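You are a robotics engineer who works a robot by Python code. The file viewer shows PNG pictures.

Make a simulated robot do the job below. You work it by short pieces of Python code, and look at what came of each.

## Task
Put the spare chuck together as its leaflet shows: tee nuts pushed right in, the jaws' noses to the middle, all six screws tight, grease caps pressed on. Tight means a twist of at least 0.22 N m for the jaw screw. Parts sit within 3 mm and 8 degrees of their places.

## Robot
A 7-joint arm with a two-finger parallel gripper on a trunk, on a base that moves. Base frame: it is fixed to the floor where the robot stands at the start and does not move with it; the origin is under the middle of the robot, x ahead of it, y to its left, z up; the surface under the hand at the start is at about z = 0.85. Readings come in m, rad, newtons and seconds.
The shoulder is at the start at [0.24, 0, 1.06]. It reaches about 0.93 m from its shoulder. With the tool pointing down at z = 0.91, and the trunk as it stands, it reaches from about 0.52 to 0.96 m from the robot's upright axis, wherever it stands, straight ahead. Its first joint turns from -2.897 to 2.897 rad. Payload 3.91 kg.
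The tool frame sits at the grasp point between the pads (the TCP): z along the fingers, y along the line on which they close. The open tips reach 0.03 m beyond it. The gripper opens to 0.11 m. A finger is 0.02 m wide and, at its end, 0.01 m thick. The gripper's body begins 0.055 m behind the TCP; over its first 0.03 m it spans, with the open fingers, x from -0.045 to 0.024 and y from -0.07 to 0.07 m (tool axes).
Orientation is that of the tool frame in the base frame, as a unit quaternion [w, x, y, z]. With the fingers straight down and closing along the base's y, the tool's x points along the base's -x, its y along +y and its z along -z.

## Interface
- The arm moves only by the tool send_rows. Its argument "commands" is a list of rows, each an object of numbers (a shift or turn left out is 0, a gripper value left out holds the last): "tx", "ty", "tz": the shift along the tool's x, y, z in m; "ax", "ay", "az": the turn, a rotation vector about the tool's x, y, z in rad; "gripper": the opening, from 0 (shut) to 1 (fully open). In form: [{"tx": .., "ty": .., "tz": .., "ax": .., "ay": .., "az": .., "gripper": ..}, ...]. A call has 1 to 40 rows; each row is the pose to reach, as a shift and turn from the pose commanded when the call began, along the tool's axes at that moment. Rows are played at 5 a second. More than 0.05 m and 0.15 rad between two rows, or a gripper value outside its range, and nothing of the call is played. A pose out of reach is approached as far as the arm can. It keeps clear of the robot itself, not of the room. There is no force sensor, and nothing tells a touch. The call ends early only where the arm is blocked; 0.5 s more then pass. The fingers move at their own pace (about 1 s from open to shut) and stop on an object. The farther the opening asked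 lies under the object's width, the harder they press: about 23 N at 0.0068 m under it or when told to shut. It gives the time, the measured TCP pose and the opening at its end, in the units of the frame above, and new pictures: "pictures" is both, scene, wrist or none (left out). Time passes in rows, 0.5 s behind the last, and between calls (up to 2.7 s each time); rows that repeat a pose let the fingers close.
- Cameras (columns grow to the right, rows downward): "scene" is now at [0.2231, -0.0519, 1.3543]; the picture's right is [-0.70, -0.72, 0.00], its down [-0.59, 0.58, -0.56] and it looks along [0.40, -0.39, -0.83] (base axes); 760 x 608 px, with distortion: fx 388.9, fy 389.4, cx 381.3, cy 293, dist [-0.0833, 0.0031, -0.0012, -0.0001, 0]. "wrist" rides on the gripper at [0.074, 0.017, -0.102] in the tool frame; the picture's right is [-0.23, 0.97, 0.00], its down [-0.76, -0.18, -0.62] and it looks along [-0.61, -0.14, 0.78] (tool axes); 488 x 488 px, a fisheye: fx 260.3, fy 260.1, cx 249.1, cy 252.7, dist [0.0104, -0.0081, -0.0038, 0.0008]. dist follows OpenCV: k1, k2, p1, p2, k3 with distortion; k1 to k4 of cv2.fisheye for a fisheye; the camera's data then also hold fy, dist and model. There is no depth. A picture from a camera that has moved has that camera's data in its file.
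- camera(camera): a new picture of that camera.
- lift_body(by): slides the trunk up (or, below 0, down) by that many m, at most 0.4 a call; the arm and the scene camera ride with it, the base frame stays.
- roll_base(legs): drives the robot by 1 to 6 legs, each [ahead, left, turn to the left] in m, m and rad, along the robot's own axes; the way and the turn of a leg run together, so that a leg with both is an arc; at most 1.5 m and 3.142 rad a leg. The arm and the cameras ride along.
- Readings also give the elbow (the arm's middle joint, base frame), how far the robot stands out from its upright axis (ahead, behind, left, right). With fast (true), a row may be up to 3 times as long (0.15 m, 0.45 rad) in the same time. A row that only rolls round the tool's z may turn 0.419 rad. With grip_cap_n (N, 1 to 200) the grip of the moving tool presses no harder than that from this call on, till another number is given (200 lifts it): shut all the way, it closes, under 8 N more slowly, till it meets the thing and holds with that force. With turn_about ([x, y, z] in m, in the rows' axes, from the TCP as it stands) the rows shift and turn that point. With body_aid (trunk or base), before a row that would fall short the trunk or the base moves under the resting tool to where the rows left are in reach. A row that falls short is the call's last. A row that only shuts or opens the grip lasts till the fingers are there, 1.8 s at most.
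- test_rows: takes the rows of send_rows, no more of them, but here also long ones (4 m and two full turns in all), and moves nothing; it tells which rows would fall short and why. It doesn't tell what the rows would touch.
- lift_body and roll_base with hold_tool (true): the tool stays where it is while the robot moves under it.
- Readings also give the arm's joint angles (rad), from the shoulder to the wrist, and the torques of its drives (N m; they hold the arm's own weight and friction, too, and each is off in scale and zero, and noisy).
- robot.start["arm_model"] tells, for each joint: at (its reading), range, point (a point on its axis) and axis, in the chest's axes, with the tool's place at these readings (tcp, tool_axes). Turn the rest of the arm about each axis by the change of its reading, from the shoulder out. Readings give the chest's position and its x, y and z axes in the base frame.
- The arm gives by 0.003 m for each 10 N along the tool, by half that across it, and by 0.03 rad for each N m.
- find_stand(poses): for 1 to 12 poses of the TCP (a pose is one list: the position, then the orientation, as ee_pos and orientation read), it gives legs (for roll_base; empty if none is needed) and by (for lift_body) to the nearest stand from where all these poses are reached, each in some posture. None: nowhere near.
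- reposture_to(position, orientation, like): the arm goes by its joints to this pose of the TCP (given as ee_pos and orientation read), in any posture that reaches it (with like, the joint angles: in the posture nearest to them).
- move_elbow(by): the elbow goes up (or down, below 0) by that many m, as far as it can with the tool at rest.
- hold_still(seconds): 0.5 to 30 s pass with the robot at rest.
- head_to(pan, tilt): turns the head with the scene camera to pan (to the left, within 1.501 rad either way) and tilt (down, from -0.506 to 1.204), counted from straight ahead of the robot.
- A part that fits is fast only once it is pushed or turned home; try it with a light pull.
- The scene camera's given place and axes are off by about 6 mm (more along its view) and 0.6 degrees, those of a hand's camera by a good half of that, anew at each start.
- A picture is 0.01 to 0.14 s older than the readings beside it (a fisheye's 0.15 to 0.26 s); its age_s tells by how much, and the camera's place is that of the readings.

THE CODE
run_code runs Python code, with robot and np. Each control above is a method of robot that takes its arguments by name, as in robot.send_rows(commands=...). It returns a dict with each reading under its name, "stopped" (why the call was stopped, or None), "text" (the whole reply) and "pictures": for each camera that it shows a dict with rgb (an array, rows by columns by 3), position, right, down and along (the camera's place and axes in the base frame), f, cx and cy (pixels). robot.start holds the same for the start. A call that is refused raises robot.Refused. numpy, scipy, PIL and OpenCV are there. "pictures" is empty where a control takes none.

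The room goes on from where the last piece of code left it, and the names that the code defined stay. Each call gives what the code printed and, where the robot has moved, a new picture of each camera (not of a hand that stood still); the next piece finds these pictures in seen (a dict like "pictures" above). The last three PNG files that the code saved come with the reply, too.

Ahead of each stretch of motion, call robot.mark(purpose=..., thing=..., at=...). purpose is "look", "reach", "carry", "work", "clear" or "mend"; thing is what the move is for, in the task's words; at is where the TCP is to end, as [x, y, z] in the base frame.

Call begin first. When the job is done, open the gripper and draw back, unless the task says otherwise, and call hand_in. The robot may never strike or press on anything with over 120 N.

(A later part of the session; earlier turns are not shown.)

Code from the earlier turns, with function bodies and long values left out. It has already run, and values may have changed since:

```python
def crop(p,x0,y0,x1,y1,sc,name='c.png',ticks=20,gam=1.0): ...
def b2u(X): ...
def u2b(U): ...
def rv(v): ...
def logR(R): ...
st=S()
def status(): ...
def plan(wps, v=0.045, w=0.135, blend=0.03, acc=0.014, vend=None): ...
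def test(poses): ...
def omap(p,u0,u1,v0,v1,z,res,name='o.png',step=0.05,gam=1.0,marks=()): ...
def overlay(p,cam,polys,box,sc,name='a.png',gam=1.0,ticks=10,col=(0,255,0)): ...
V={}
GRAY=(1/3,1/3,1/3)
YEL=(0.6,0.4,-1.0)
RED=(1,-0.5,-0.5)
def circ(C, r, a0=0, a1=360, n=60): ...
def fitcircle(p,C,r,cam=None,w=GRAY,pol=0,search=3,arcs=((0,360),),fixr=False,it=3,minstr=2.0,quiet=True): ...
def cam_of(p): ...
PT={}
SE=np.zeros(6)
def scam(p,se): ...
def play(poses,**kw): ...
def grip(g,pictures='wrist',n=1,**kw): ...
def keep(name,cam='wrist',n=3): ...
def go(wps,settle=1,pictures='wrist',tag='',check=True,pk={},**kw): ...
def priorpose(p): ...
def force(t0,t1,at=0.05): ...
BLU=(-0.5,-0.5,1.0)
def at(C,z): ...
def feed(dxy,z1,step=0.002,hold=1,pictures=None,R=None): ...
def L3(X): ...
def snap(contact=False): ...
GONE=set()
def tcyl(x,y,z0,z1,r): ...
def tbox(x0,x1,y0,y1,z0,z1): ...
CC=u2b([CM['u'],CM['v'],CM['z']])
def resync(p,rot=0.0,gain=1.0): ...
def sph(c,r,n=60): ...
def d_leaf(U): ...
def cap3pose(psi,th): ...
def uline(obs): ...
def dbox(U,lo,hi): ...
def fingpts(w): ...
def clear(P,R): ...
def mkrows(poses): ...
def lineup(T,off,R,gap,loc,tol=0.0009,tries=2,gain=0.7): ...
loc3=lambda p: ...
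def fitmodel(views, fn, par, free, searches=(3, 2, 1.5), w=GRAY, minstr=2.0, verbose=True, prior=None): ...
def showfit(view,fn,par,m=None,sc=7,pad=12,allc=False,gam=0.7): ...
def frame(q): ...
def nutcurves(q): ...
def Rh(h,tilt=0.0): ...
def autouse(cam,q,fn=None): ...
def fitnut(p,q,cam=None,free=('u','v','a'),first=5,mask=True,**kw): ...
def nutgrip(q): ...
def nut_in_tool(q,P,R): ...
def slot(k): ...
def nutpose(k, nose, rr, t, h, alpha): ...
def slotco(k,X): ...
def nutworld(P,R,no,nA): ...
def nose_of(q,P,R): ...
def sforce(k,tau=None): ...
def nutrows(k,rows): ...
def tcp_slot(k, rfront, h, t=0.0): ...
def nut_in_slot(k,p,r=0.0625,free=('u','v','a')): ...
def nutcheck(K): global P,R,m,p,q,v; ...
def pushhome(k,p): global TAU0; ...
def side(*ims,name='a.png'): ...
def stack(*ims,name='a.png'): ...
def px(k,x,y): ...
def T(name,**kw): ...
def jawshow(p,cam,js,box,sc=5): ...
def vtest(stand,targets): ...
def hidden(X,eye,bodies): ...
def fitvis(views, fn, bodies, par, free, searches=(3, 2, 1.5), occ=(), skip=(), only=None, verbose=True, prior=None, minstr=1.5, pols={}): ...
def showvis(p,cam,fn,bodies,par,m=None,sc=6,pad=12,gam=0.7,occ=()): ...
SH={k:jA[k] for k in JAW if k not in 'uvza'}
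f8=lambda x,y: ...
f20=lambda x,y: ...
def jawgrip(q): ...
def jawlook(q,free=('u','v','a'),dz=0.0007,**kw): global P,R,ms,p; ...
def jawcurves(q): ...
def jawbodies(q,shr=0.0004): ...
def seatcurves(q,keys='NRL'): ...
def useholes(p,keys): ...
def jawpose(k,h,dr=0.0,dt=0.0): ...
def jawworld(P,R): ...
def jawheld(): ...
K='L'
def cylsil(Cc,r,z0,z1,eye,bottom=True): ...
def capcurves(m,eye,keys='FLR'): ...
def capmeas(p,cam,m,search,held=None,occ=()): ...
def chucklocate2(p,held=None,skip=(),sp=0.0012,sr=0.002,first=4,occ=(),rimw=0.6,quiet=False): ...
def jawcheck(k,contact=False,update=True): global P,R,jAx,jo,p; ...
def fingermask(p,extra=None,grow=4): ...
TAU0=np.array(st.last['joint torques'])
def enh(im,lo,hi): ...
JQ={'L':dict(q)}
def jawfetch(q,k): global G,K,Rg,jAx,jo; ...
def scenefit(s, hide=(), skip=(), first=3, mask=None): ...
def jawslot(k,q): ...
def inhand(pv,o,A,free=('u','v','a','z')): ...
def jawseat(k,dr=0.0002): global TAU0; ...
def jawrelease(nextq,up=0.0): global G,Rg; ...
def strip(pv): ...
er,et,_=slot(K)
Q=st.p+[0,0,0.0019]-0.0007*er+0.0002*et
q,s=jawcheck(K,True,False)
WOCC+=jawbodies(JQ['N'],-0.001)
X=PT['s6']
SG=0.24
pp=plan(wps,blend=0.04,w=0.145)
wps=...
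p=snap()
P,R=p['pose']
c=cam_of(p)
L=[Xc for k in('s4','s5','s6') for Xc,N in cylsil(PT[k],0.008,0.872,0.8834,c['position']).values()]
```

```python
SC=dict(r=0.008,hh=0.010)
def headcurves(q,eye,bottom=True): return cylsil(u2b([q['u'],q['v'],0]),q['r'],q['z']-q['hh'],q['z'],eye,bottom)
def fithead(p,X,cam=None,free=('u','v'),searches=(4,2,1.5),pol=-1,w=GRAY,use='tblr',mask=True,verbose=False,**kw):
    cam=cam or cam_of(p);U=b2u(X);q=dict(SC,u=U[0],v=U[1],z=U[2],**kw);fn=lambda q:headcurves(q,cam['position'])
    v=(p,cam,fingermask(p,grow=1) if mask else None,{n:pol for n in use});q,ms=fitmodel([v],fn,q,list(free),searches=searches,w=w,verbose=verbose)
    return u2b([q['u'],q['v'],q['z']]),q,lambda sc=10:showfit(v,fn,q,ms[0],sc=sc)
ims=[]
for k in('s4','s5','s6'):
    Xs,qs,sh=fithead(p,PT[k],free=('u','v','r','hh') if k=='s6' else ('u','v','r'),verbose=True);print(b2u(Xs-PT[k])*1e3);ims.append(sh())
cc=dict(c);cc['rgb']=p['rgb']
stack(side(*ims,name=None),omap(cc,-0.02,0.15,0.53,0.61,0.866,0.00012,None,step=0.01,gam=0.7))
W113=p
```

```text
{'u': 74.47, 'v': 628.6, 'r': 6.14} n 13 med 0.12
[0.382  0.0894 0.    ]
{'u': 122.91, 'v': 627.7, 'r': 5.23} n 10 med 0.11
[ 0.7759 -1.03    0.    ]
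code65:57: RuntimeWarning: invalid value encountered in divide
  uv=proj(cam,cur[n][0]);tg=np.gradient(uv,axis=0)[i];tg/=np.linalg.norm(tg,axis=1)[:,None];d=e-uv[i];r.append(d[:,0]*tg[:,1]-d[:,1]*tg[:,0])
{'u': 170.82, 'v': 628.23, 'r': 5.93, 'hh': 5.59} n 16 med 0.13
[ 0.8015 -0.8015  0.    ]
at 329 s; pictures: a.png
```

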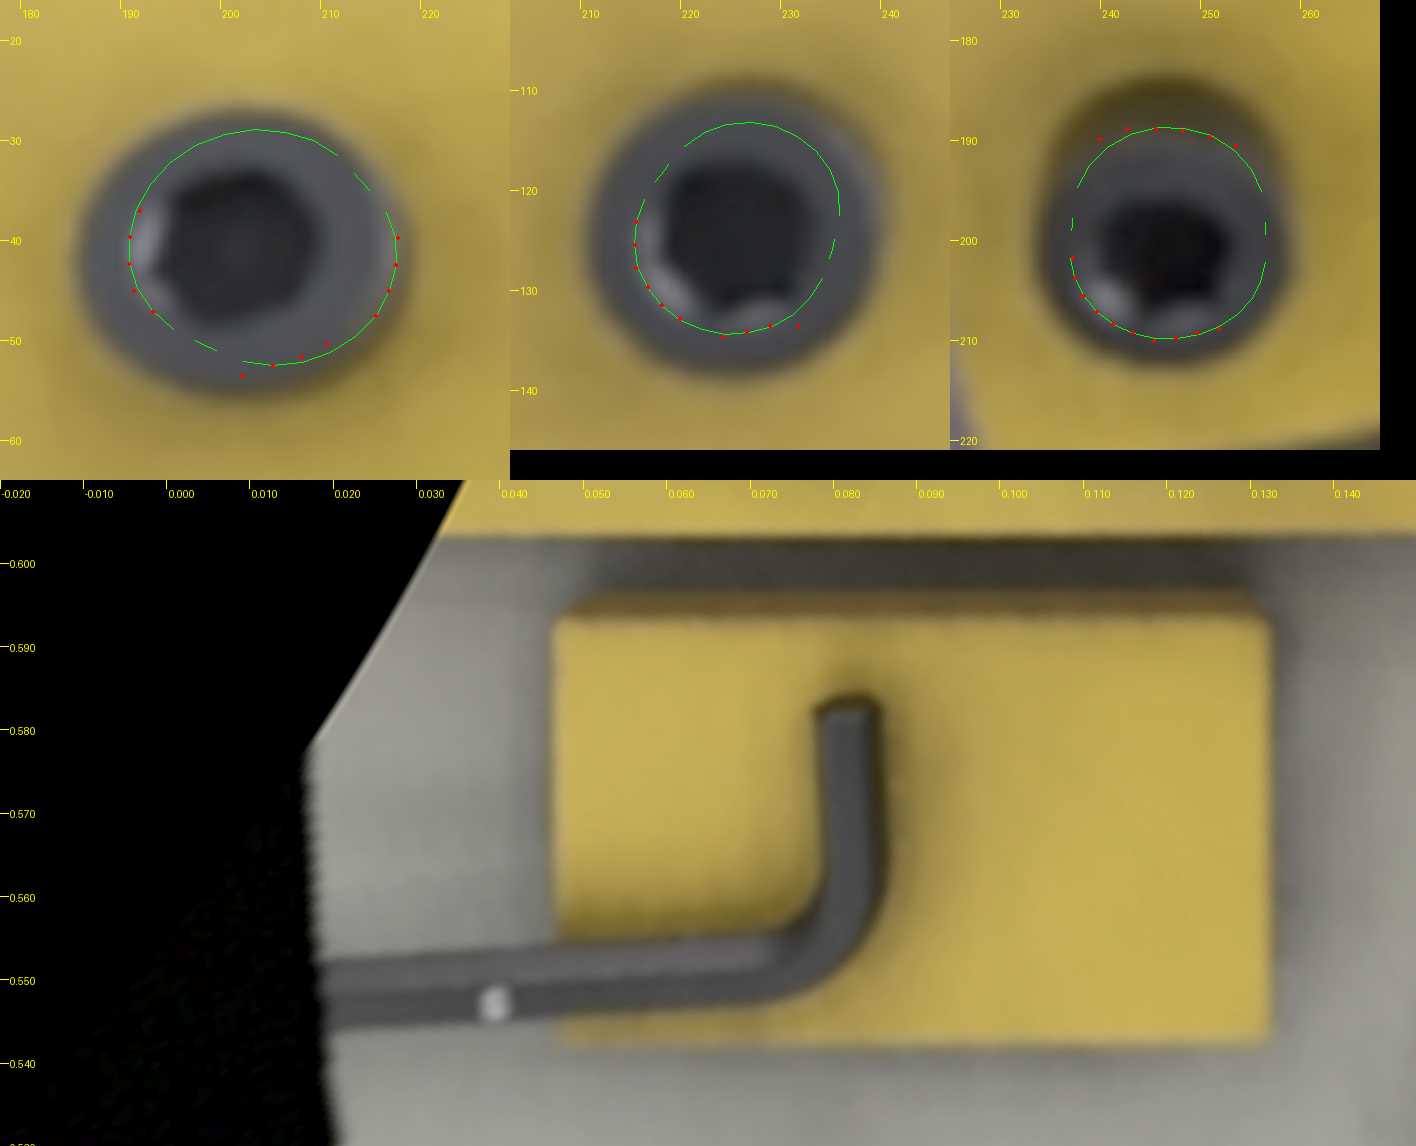

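```python
def fithead(p,X,cam=None,free=('u','v'),searches=(4,2,1.5),pol=1,w=GRAY,use='tblr',mask=True,verbose=False,**kw):
    cam=cam or cam_of(p);U=b2u(X);q=dict(SC,u=U[0],v=U[1],z=U[2],**kw);fn=lambda q:headcurves(q,cam['position'])
    v=(p,cam,fingermask(p,grow=1) if mask else None,{n:pol for n in use});q,ms=fitmodel([v],fn,q,list(free),searches=searches,w=w,verbose=verbose)
    return u2b([q['u'],q['v'],q['z']]),q,lambda sc=10:showfit(v,fn,q,ms[0],sc=sc)
ims=[]
for k in('s4','s5','s6'):
    Xs,qs,sh=fithead(p,PT[k],free=('u','v','r','hh') if k=='s6' else ('u','v','r'),verbose=True);print(b2u(Xs-PT[k])*1e3);ims.append(sh())
side(*ims)
```

```text
{'u': 74.76, 'v': 627.57, 'r': 7.98} n 32 med 0.07
[ 0.6671 -0.9455  0.    ]
{'u': 122.8, 'v': 627.73, 'r': 7.93} n 31 med 0.09
[ 0.6646 -1.0081  0.    ]
{'u': 171.0, 'v': 627.79, 'r': 7.8, 'hh': 10.07} n 32 med 0.09
[ 0.9774 -1.2327  0.    ]
at 329 s; pictures: a.png
```

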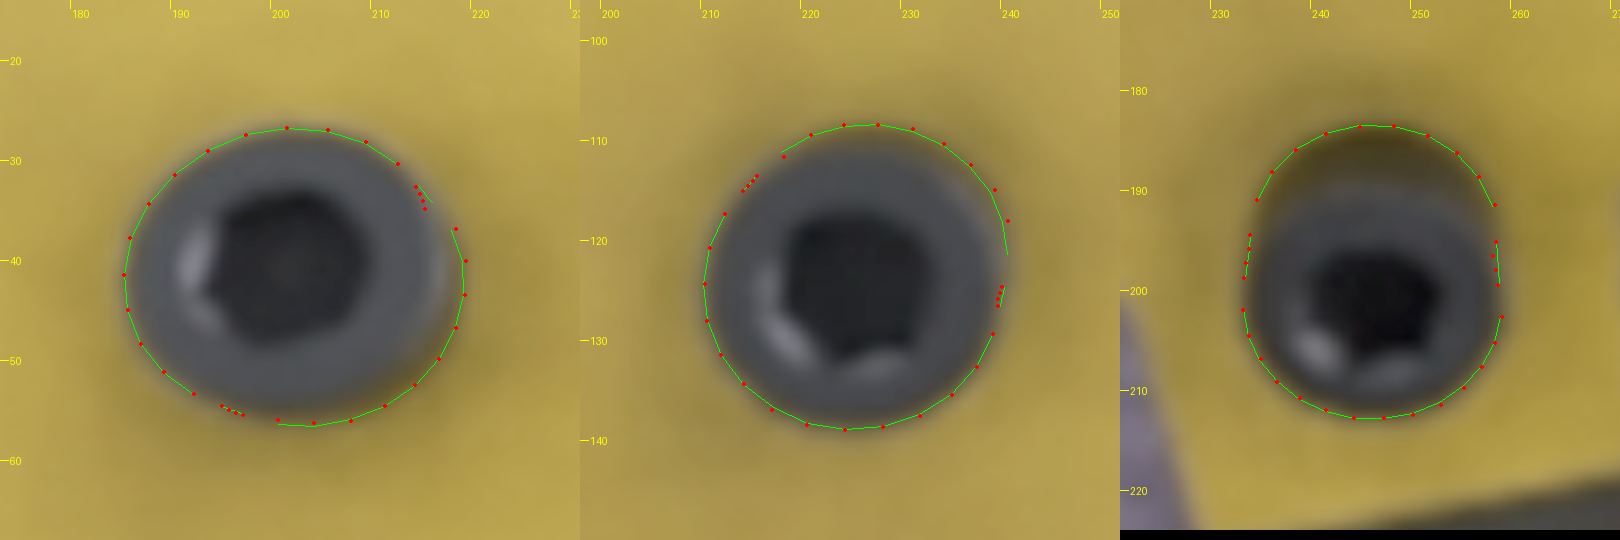

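```python
SC.update(r=0.0079);SZ=0.9055
Xs,qs,sh=fithead(p,PT['s6']);print('head in tool',R.T@(Xs-P)*1e3);resync(p,0.7);Rg=Rh(360)
go([(at(Xs,SZ),Rg,SG,0.008)],settle=0,acc=0.008,pictures=None,check=False)
grip(0.0,n=2);GONE.add('s6');print(st.w)
p=snap();P,R=priorpose(p);p['pose']=(P-[0,0,0.0007],R);P,R=p['pose']
X2,qs,sh=fithead(p,Xs,use='tb',searches=(3,1.5),verbose=True);top=R.T@(X2-P);print('top in tool',top*1e3)
side(sh(),crop(p,200,160,300,260,7,None,gam=0.6))
```

```text
head in tool [-0.5249 -2.2411 41.2683]
0.0158
{'u': 171.02, 'v': 627.15} n 13 med 0.07
top in tool [ 0.0563  0.1601 22.5018]
at 331 s; pictures: scene, wrist, a.png
```

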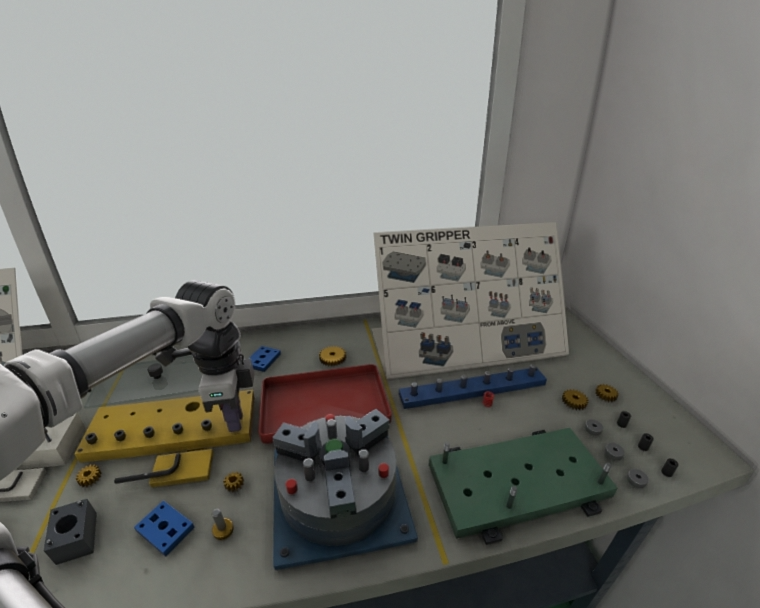

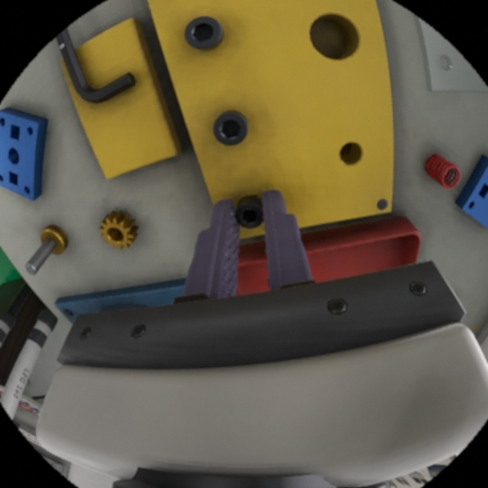

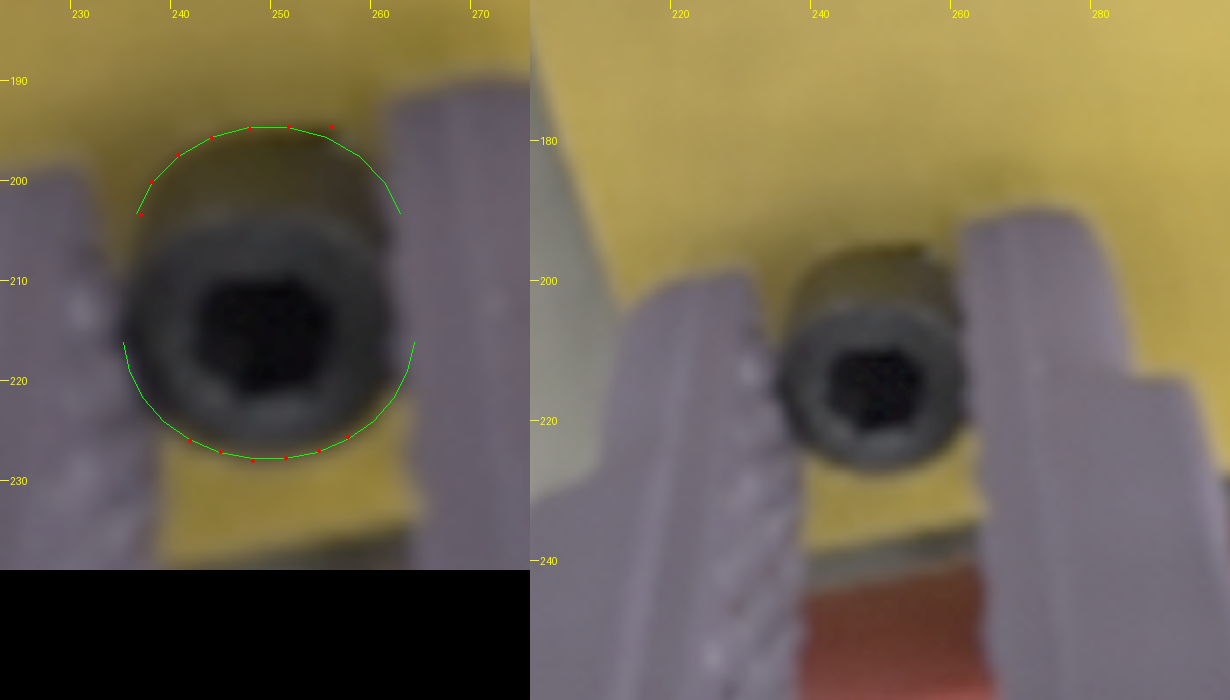

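```python
JZB=CC[2]+0.0139;JT=JZB+SH['H1'];print(JT)
for k in JQ: JQ[k].update(z=JZB,b=0,c=0)
def holeof(k,w):
    O,A=frame(JQ[k]);return O+A@[(1 if w=='o' else -1)*0.0124,0,SH['H1']]
K='L';T=holeof(K,'o');Rg=Rh(372);resync(p,0.5);Ph=at(T,JT+0.008+0.056)
robot.mark(purpose="carry",thing="screw",at=L3(at(T,JT+0.035)))
go([(st.p+[0,0,0.028],None,None,0.012),(at(st.p,1.0),None,None),(at(Ph+u2b([-0.02,0.01,0]),1.05),Rg,None),(Ph,Rg,None,0.015)],settle=3,blend=0.035);status()
p=snap();SHELD=[tcyl(0,0,0.02,0.034,0.009),tcyl(0,0,0.03,0.058,0.006)];P,R=chucklocate2(p,SHELD,skip=('L','R','N'),occ=WOCC[8:]);c=cam_of(p)
q,ms=fitvis([(p,c,fingermask(p,SHELD,grow=2))],jawcurves,jawbodies,JQ[K],['u','v','a'],searches=(2.5,1.5),skip=('rearb','bot'));print((slotco(K,frame(q)[0]))*1e3)
side(showvis(p,c,jawcurves,jawbodies,q,ms[0],sc=6),crop(p,210,150,290,240,9,None,10,0.6))
```

```text
0.9572778373772148
t 334.4 stopped None | uvz [0.2664 0.514  1.0215] err mm [-0.9  1.7  0.2] rot mrad [ 1.  -1.7 -1.3] w 0.0158 
 q [-1.175  1.984  1.354  1.998  1.11   1.585 -2.649] base [-0.3044, -0.1305, -0.729] chest z 1.0545 elbow [0.011  0.259  1.2046]
chuck W115 n 24 32 med 0.68 0.10 uvz [0.2663 0.5148 1.021 ] d [ 0.4  0.3 -0.3  0.  -0.  -0.3]
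{'u': 277.25, 'v': 509.25, 'a': 2630.9} n 31 med 0.16
[61.4168  0.9375 13.9   ]
at 334 s; pictures: scene, wrist, a.png
```

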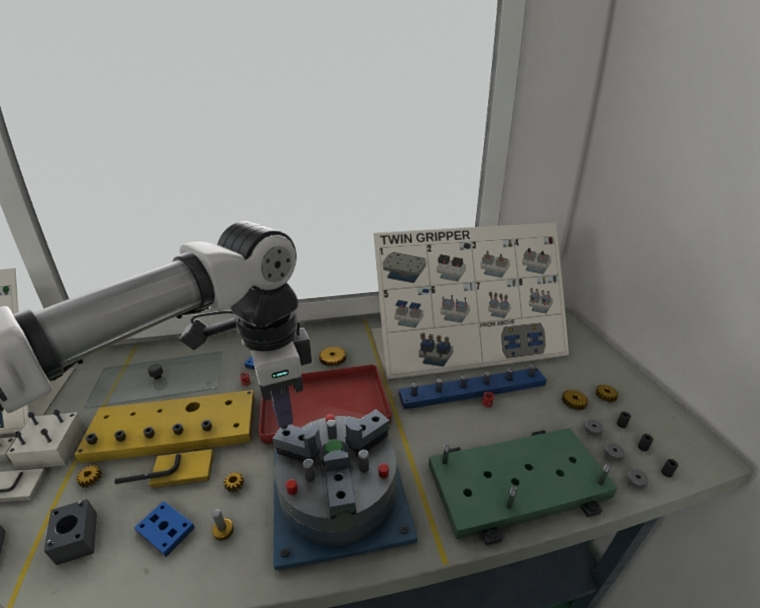

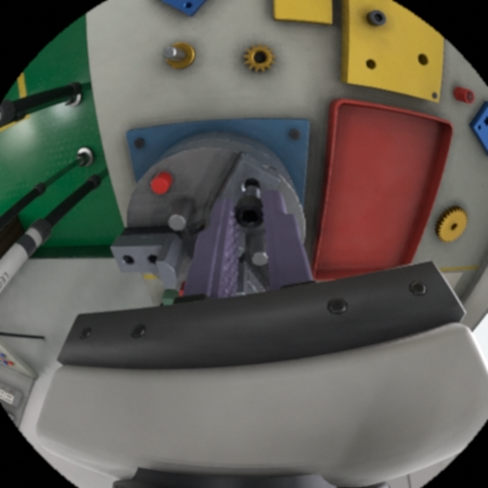

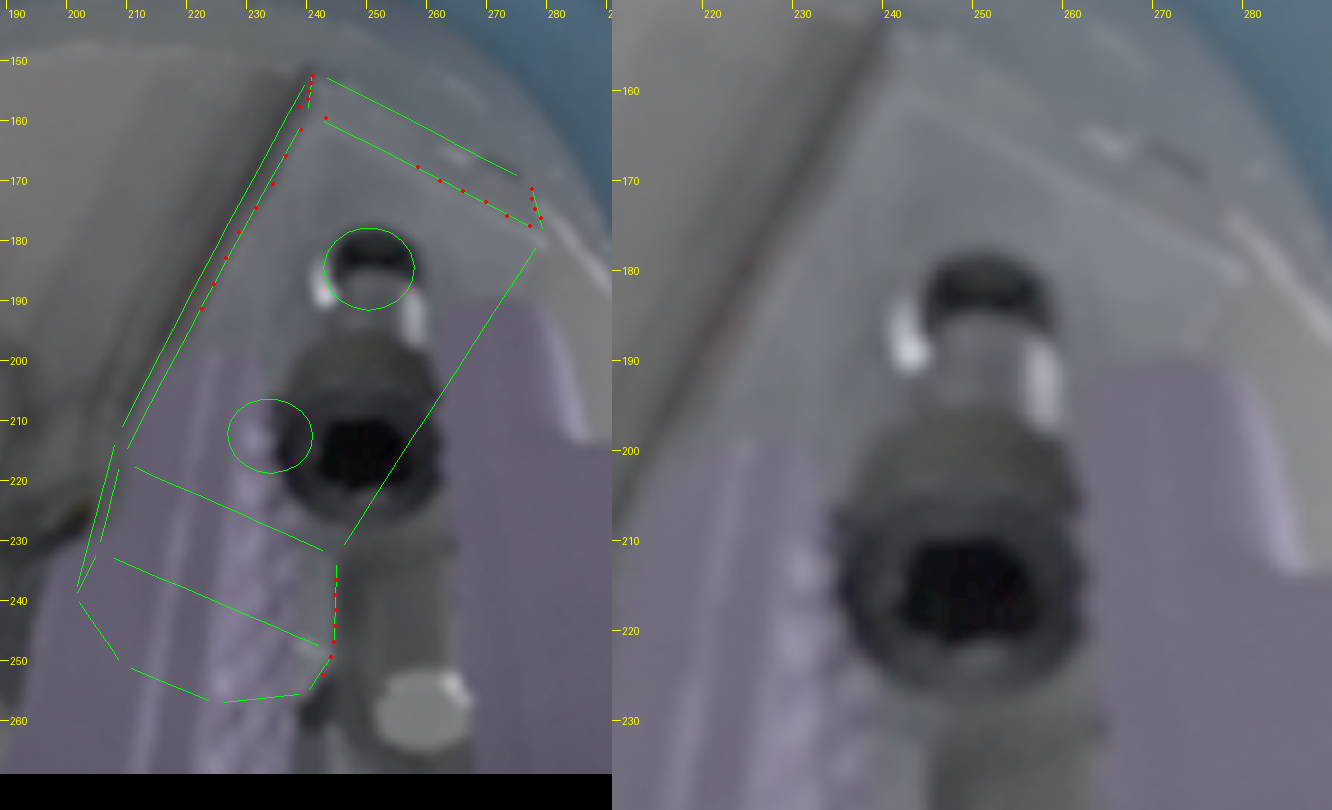

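```python
def tcirc(x,y,z,r,n=40): a=np.linspace(0,2*np.pi,n);return P+np.stack([x+r*np.cos(a),y+r*np.sin(a),z+0*a],1)@R.T
L=[(tcirc(top[0],top[1],top[2],0.0079),(0,255,0)),(tcirc(top[0],top[1],top[2]+0.01,0.0079),(0,255,0))]+[(tcirc(top[0],top[1],z,r),col) for z,r,col in((0.056,0.004,(255,0,0)),(0.052,0.005,(0,255,255)),(0.056,0.005,(255,255,0)))]+[(circ(T-[0,0,0.0011],0.00515),(255,0,255))]
a=overlay(p,c,L,(228,168,272,232),15,None,0.6,10);b=enh(crop(p,228,168,272,232,15,None,10),10,120)
side(a,b)
o=fitcircle(p,at(PT['s6'],0.872),0.005,c,GRAY,1,search=4,quiet=False)
s=keep('S26','scene',8);cs=scam(s,SE);crop(s,255,385,320,450,12,'b.png',10,0.6)
```

```text
circle uvz [0.1705 0.6282 0.872 ] r 4.85 mm rms 0.08 px n 60
at 334 s; pictures: a.png, b.png
```

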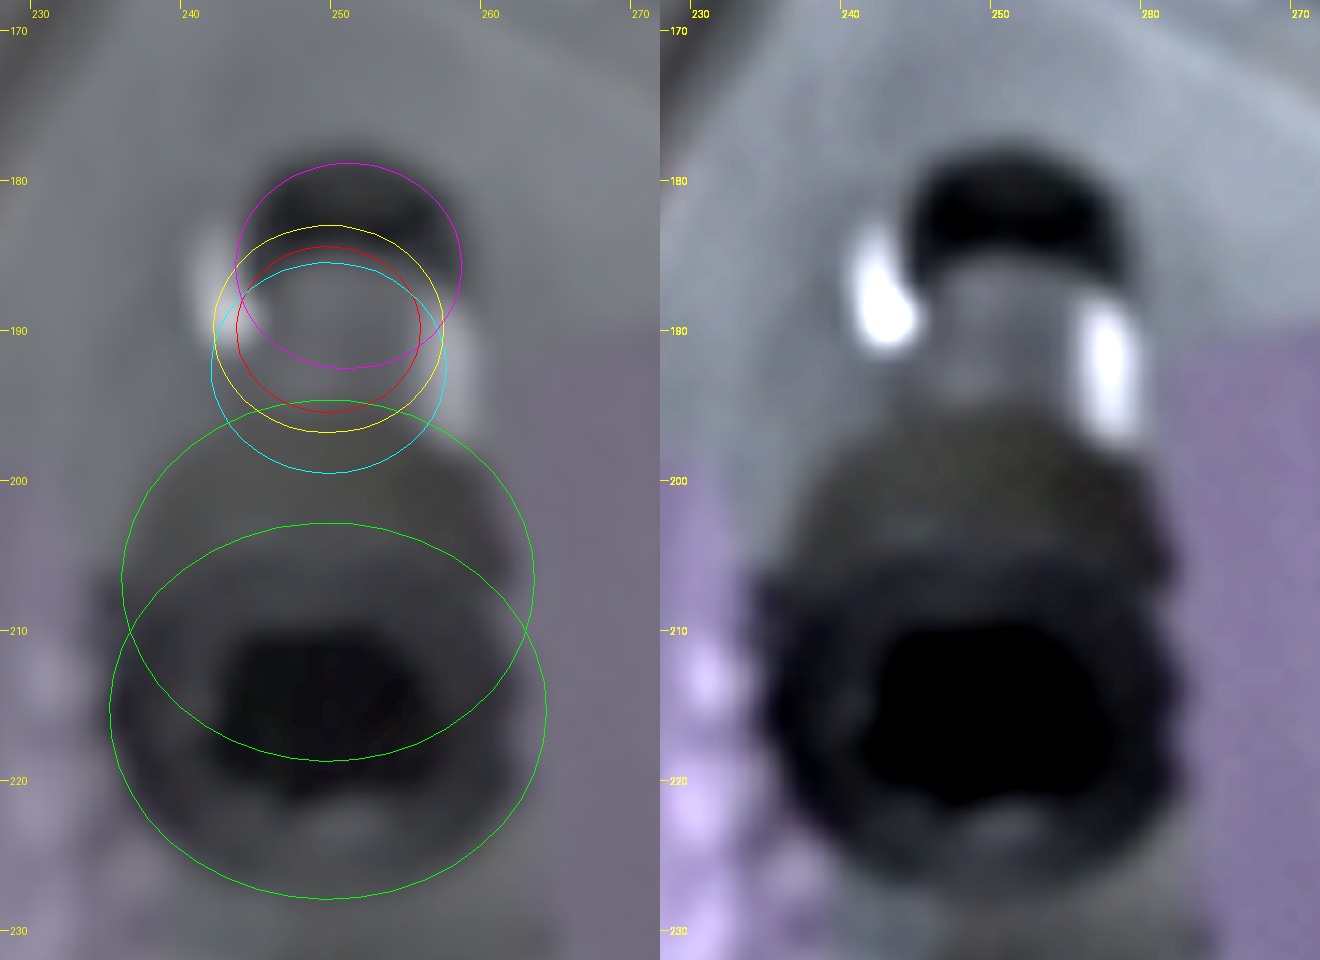

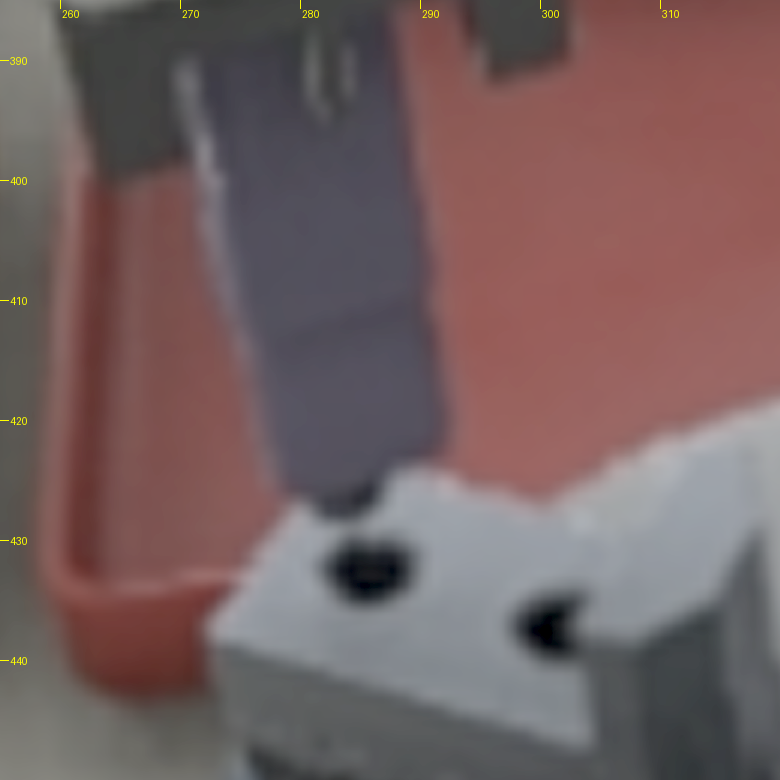

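```python
def handhulls(P,R): return [P+tbox(-0.06,0.1,-0.07,0.07,-0.25,-0.05)@R.T,P+tbox(-0.012,0.012,-0.028,0.028,-0.06,0.031)@R.T]
cs=scenefit(s,WOCC+handhulls(P,R),skip=('L','R','N','hole'))
L=[(tcirc(top[0],top[1],z,r),col) for z,r,col in((0.052,0.005,(0,255,255)),(0.056,0.005,(255,255,0)))]+[(circ(T-[0,0,0.0011],0.00515),(255,0,255)),(circ(holeof('L','i')-[0,0,0.0011],0.00515),(255,0,255))]
L+=[(P+np.array([[-0.01,y,0.03],[0.01,y,0.03]])@R.T,(0,255,0)) for y in(-0.018,0.018)]
a=overlay(s,cs,L,(268,412,308,444),22,None,0.6,10);b=enh(crop(s,268,412,308,444,22,None,10),10,150);side(a,b)
```

```text
scene fit n 58 med 0.17 [ 1.4 -1.2 -1.1 -0.9  2.1  0.8]
at 334 s; pictures: a.png
```

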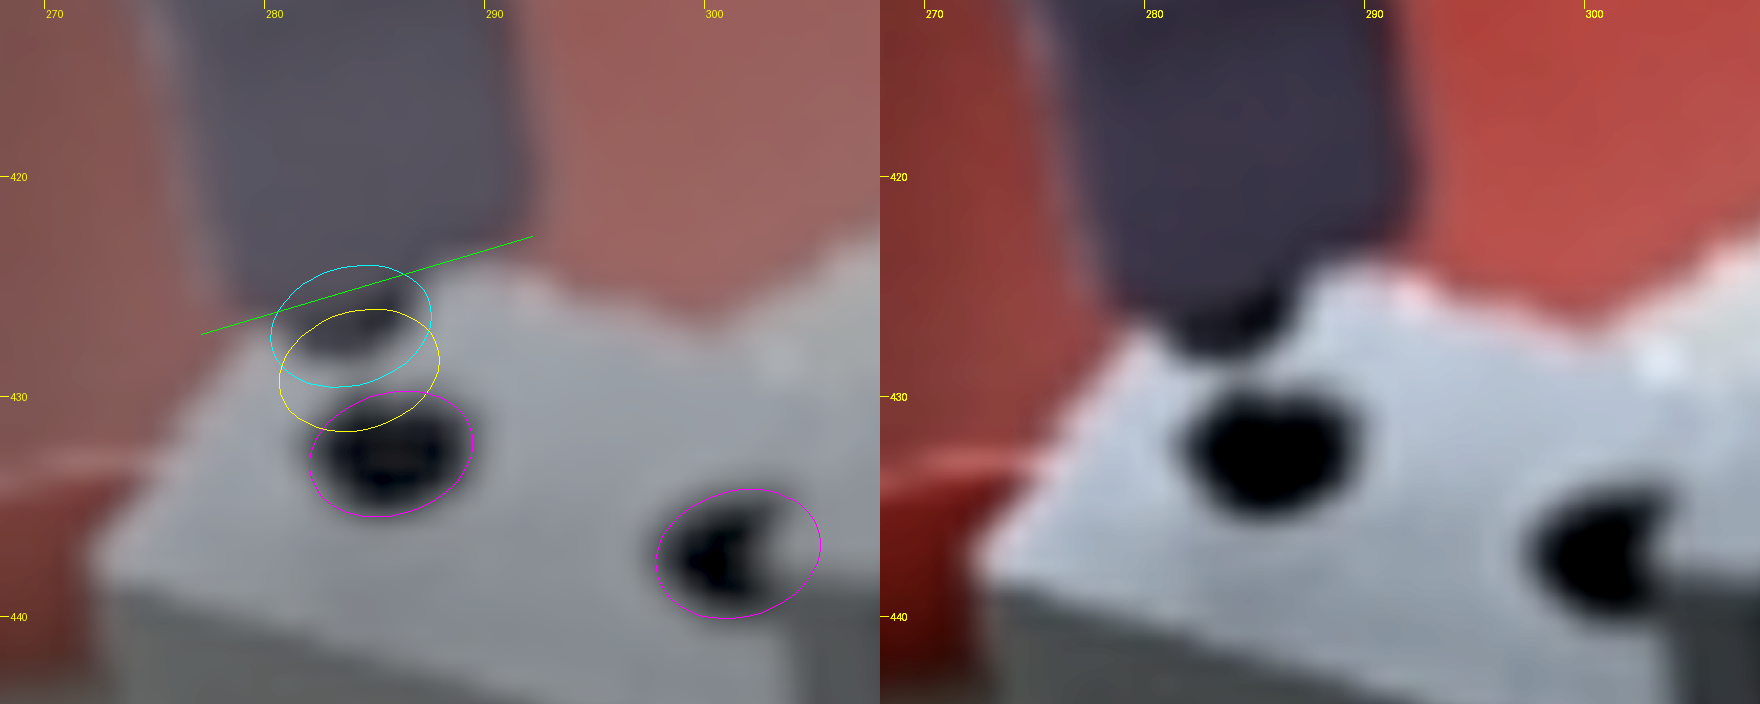

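```python
def holefit(p,T,arc=75,r=0.00515):
    c=cam_of(p);d=b2u(c['position']-T);a=np.degrees(np.arctan2(d[1],d[0]))
    o=fitcircle(p,T-[0,0,0.0011],r,c,GRAY,1,search=2.5,arcs=((a-arc,a+arc),),fixr=True);return at(o['C'],T[2]),o
Tn,o=holefit(p,T);print('hole shift',b2u(Tn-T)*1e3,o['n'],o['rms'],'from jaw fit',b2u(frame(q)[0]+frame(q)[1]@[0.0124,0,SH['H1']]-T)*1e3)
tip=np.array([0.0,0.0007,0.052]);print('miss',b2u(P+R@tip-Tn)*1e3,'in tool',R.T@(Tn-P)*1e3)
resync(p,0.7,0.9);TAU0=np.array(st.last['joint torques'])
Q=lambda h:Tn+[0,0,h]-Rg@tip
play([(Q(h),Rg,None) for h in(0.008,0.0045,0.002,0.0,-0.002,-0.0035,-0.0035,-0.0035)],pictures='wrist');F=force(TAU0,st.last['joint torques']);print('F',F,'z err',(st.mp[2]-st.p[2])*1e3)
p=snap(True);P,R=chucklocate2(p,SHELD,skip=('L','R','N'),occ=WOCC[8:]);print('tip',b2u(P+R@tip-Tn)*1e3);c=cam_of(p)
L=[(tcirc(top[0],top[1],top[2],0.0079),(0,255,0)),(tcirc(top[0],top[1],top[2]+0.01,0.0079),(0,255,0)),(circ(Tn-[0,0,0.0011],0.00515),(255,0,255))]
side(overlay(p,c,L,(228,168,272,232),12,None,0.6,10),enh(crop(p,228,168,272,232,12,None,10),10,120))
```

```text
hole shift [-0.7085  0.1209  0.    ] 25 0.13934254195473114 from jaw fit [-0.6147 -0.5506  0.    ]
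miss [-0.2108 -0.4857 11.7645] in tool [-0.3193  1.1239 63.7644]
F [ 0.3 -0.1  0.4] z err -0.4778373772147404
chuck W116 n 21 32 med 0.53 0.08 uvz [0.2666 0.5161 1.0049] d [ 0.4  0.2 -0.6 -0.1 -0.1 -0.2]
tip [ 0.1684  0.846  -4.3363]
at 336 s; pictures: scene, wrist, a.png
```

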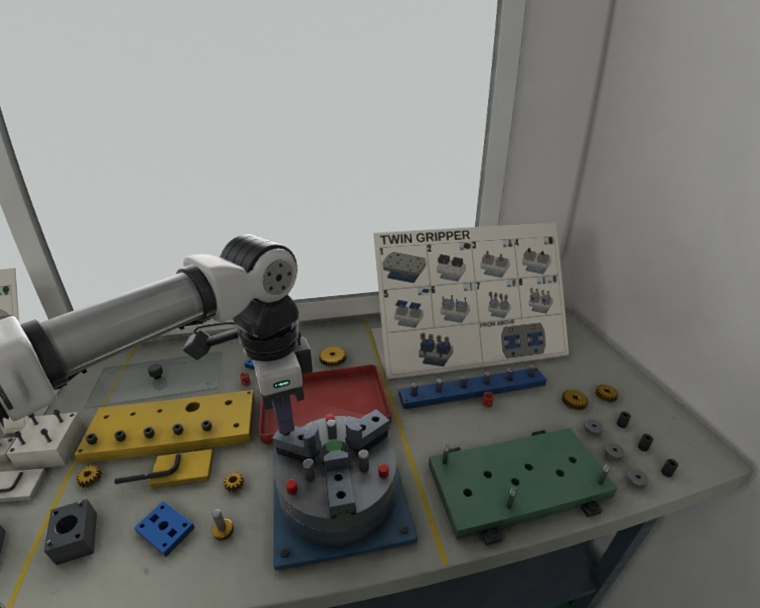

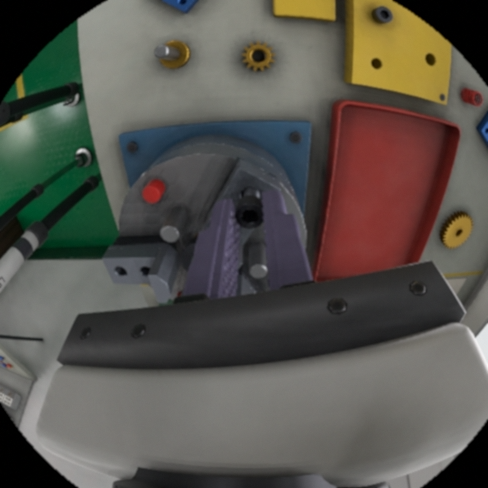

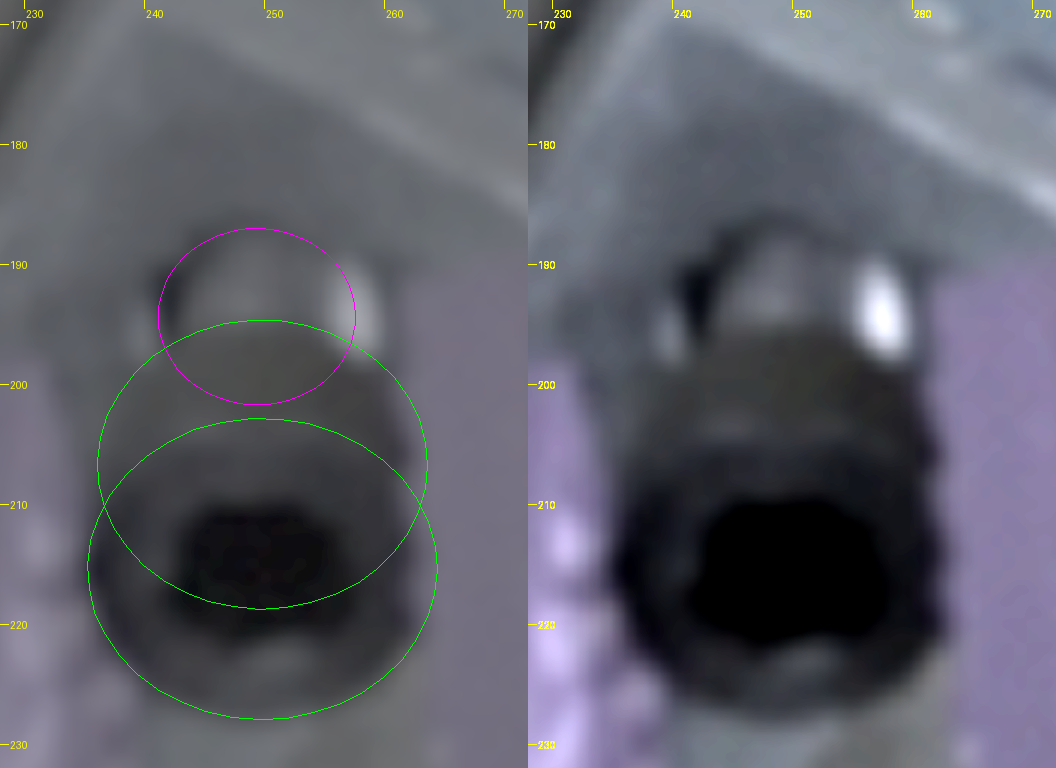

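```python
zT=lambda h:Tn[2]+h+0.052
F=feed([0.0,-0.0007],zT(-0.0125),step=0.0025,hold=1)
for h in(-0.015,-0.0175,-0.0195):
    if F[2]>4: break
    F=feed(None,zT(h),step=0.0013,hold=1)
play([(st.p,st.R,None)]*2,pictures='wrist');print(force(TAU0,st.last['joint torques']),st.last['joint torques'])
def screwlook(box=(228,168,272,232),sc=12):
    global p,P,R,c
    p=snap(True);P,R=chucklocate2(p,SHELD,skip=('L','R','N'),occ=WOCC[8:]);c=cam_of(p);print('tip',b2u(P+R@tip-Tn)*1e3,'head underside over jaw %.1f'%(((P+R@top)[2]-0.01-JT)*1e3))
    L=[(tcirc(top[0],top[1],top[2],0.0079),(0,255,0)),(tcirc(top[0],top[1],top[2]+0.01,0.0079),(0,255,0)),(circ(Tn-[0,0,0.0011],0.00515),(255,0,255))]
    side(overlay(p,c,L,box,sc,None,0.6,10),enh(crop(p,*box,sc,None,10),10,120))
screwlook()
```

```text
feed z cmd 0.9968 read 0.9970 (err 0.2) F [-0.2 -0.4  1.2] w 0.0158
feed z cmd 0.9943 read 0.9939 (err -0.4) F [-0.9 -0.7  1.3] w 0.0157
feed z cmd 0.9918 read 0.9938 (err 2.0) F [-0.2  0.4  4.5] w 0.0157
[-0.4  0.1  4.9] [0.49, 10.01, -6.94, -1.87, -0.03, 0.08, 0.07]
chuck W117 n 22 32 med 0.52 0.09 uvz [0.2664 0.5159 0.9931] d [-0.1  0.8 -0.5 -0.1 -0.1 -0.2]
tip [ -0.1116   0.662  -16.1997] head underside over jaw 3.3
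at 339 s; pictures: scene, wrist, a.png
```

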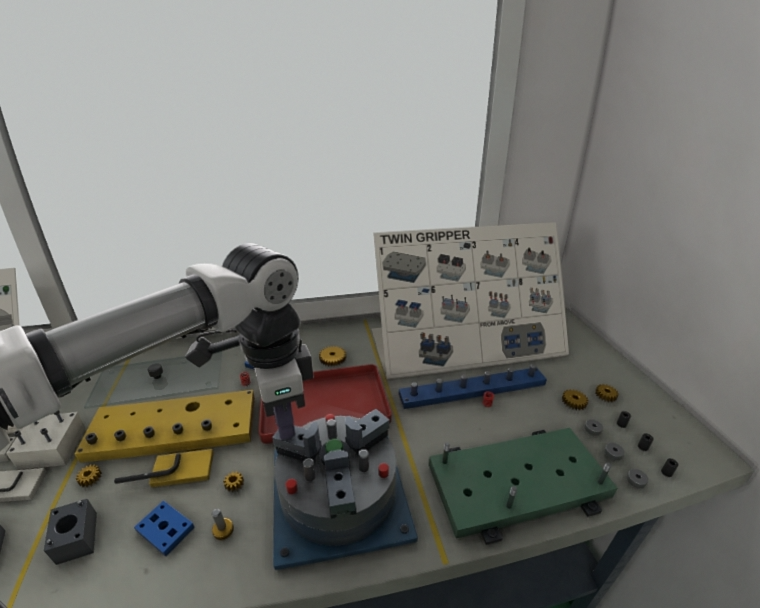

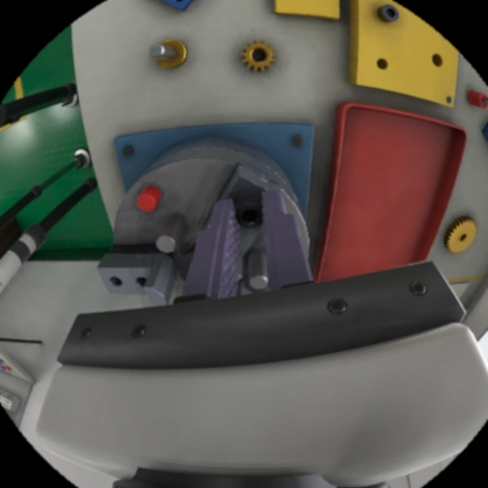

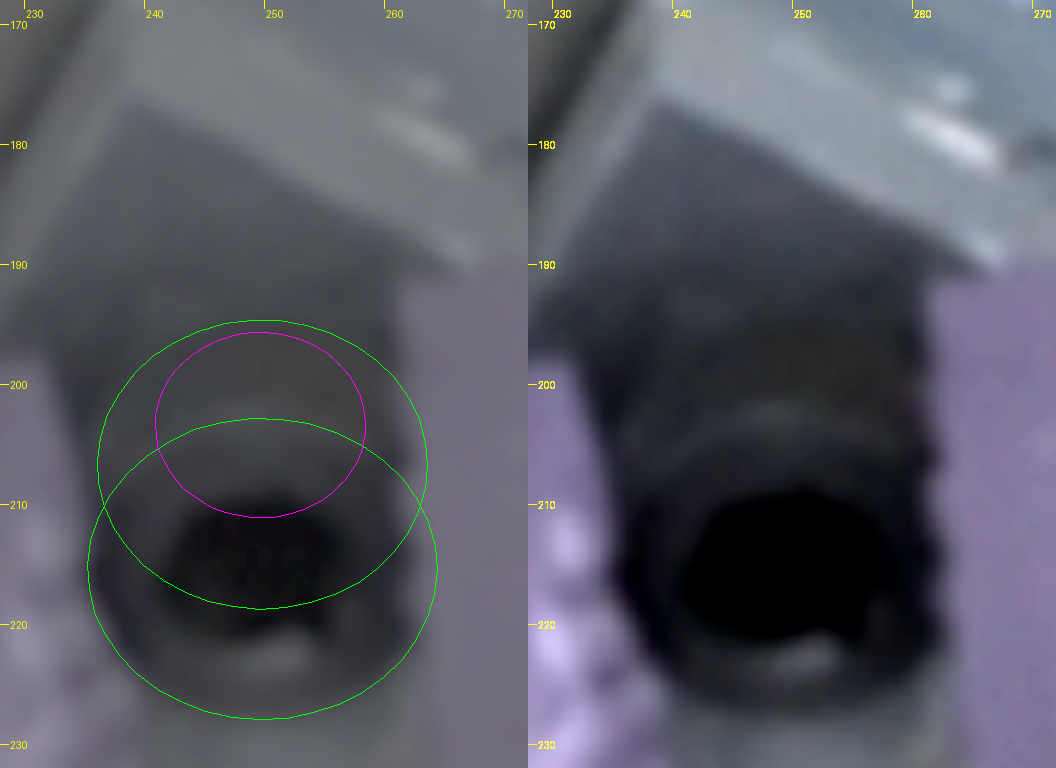

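```python
def twist(deg,step=0.33,hold=0,pictures=None,g=None):
    a=np.radians(deg);n=int(np.ceil(abs(a)/step));R0=st.R.copy();p0=st.p.copy()
    pp=[(p0,R0@rv([0,0,a*(i+1)/n]),g) for i in range(n)];pp+=[pp[-1]]*hold;r=play(pp,pictures=pictures)
    print('twist %d: j7 %.3f tau7 %.2f z %.4f (err %.1f) rot err mrad'%(deg,st.q[6],r['joint torques'][6],st.mp[2],(st.mp[2]-st.p[2])*1e3),np.round(logR(st.R.T@st.mR)*1e3,1),'F',force(TAU0,r['joint torques']),'w',st.w,r['stopped']);return r
robot.mark(purpose="work",thing="screw",at=L3(st.p))
twist(100);twist(100,hold=1,pictures='wrist');screwlook()
```

```text
twist 100: j7 -0.983 tau7 0.13 z 0.9935 (err 1.7) rot err mrad [ 8.2 -0.8 -3.5] F [-5.  -2.2  2.7] w 0.0157 None
twist 100: j7 0.759 tau7 0.11 z 0.9935 (err 1.7) rot err mrad [ 4.6 -6.8 -1.2] F [-6.1 -0.4  3.3] w 0.0157 None
chuck W118 n 11 26 med 0.82 0.50 uvz [0.2648 0.5155 0.9938] d [ 0.3  0.5  0.5 -0.1 -0.1  0.7]
tip [ -1.8957  -0.9073 -15.4439] head underside over jaw 4.1
at 343 s; pictures: scene, wrist, a.png
```

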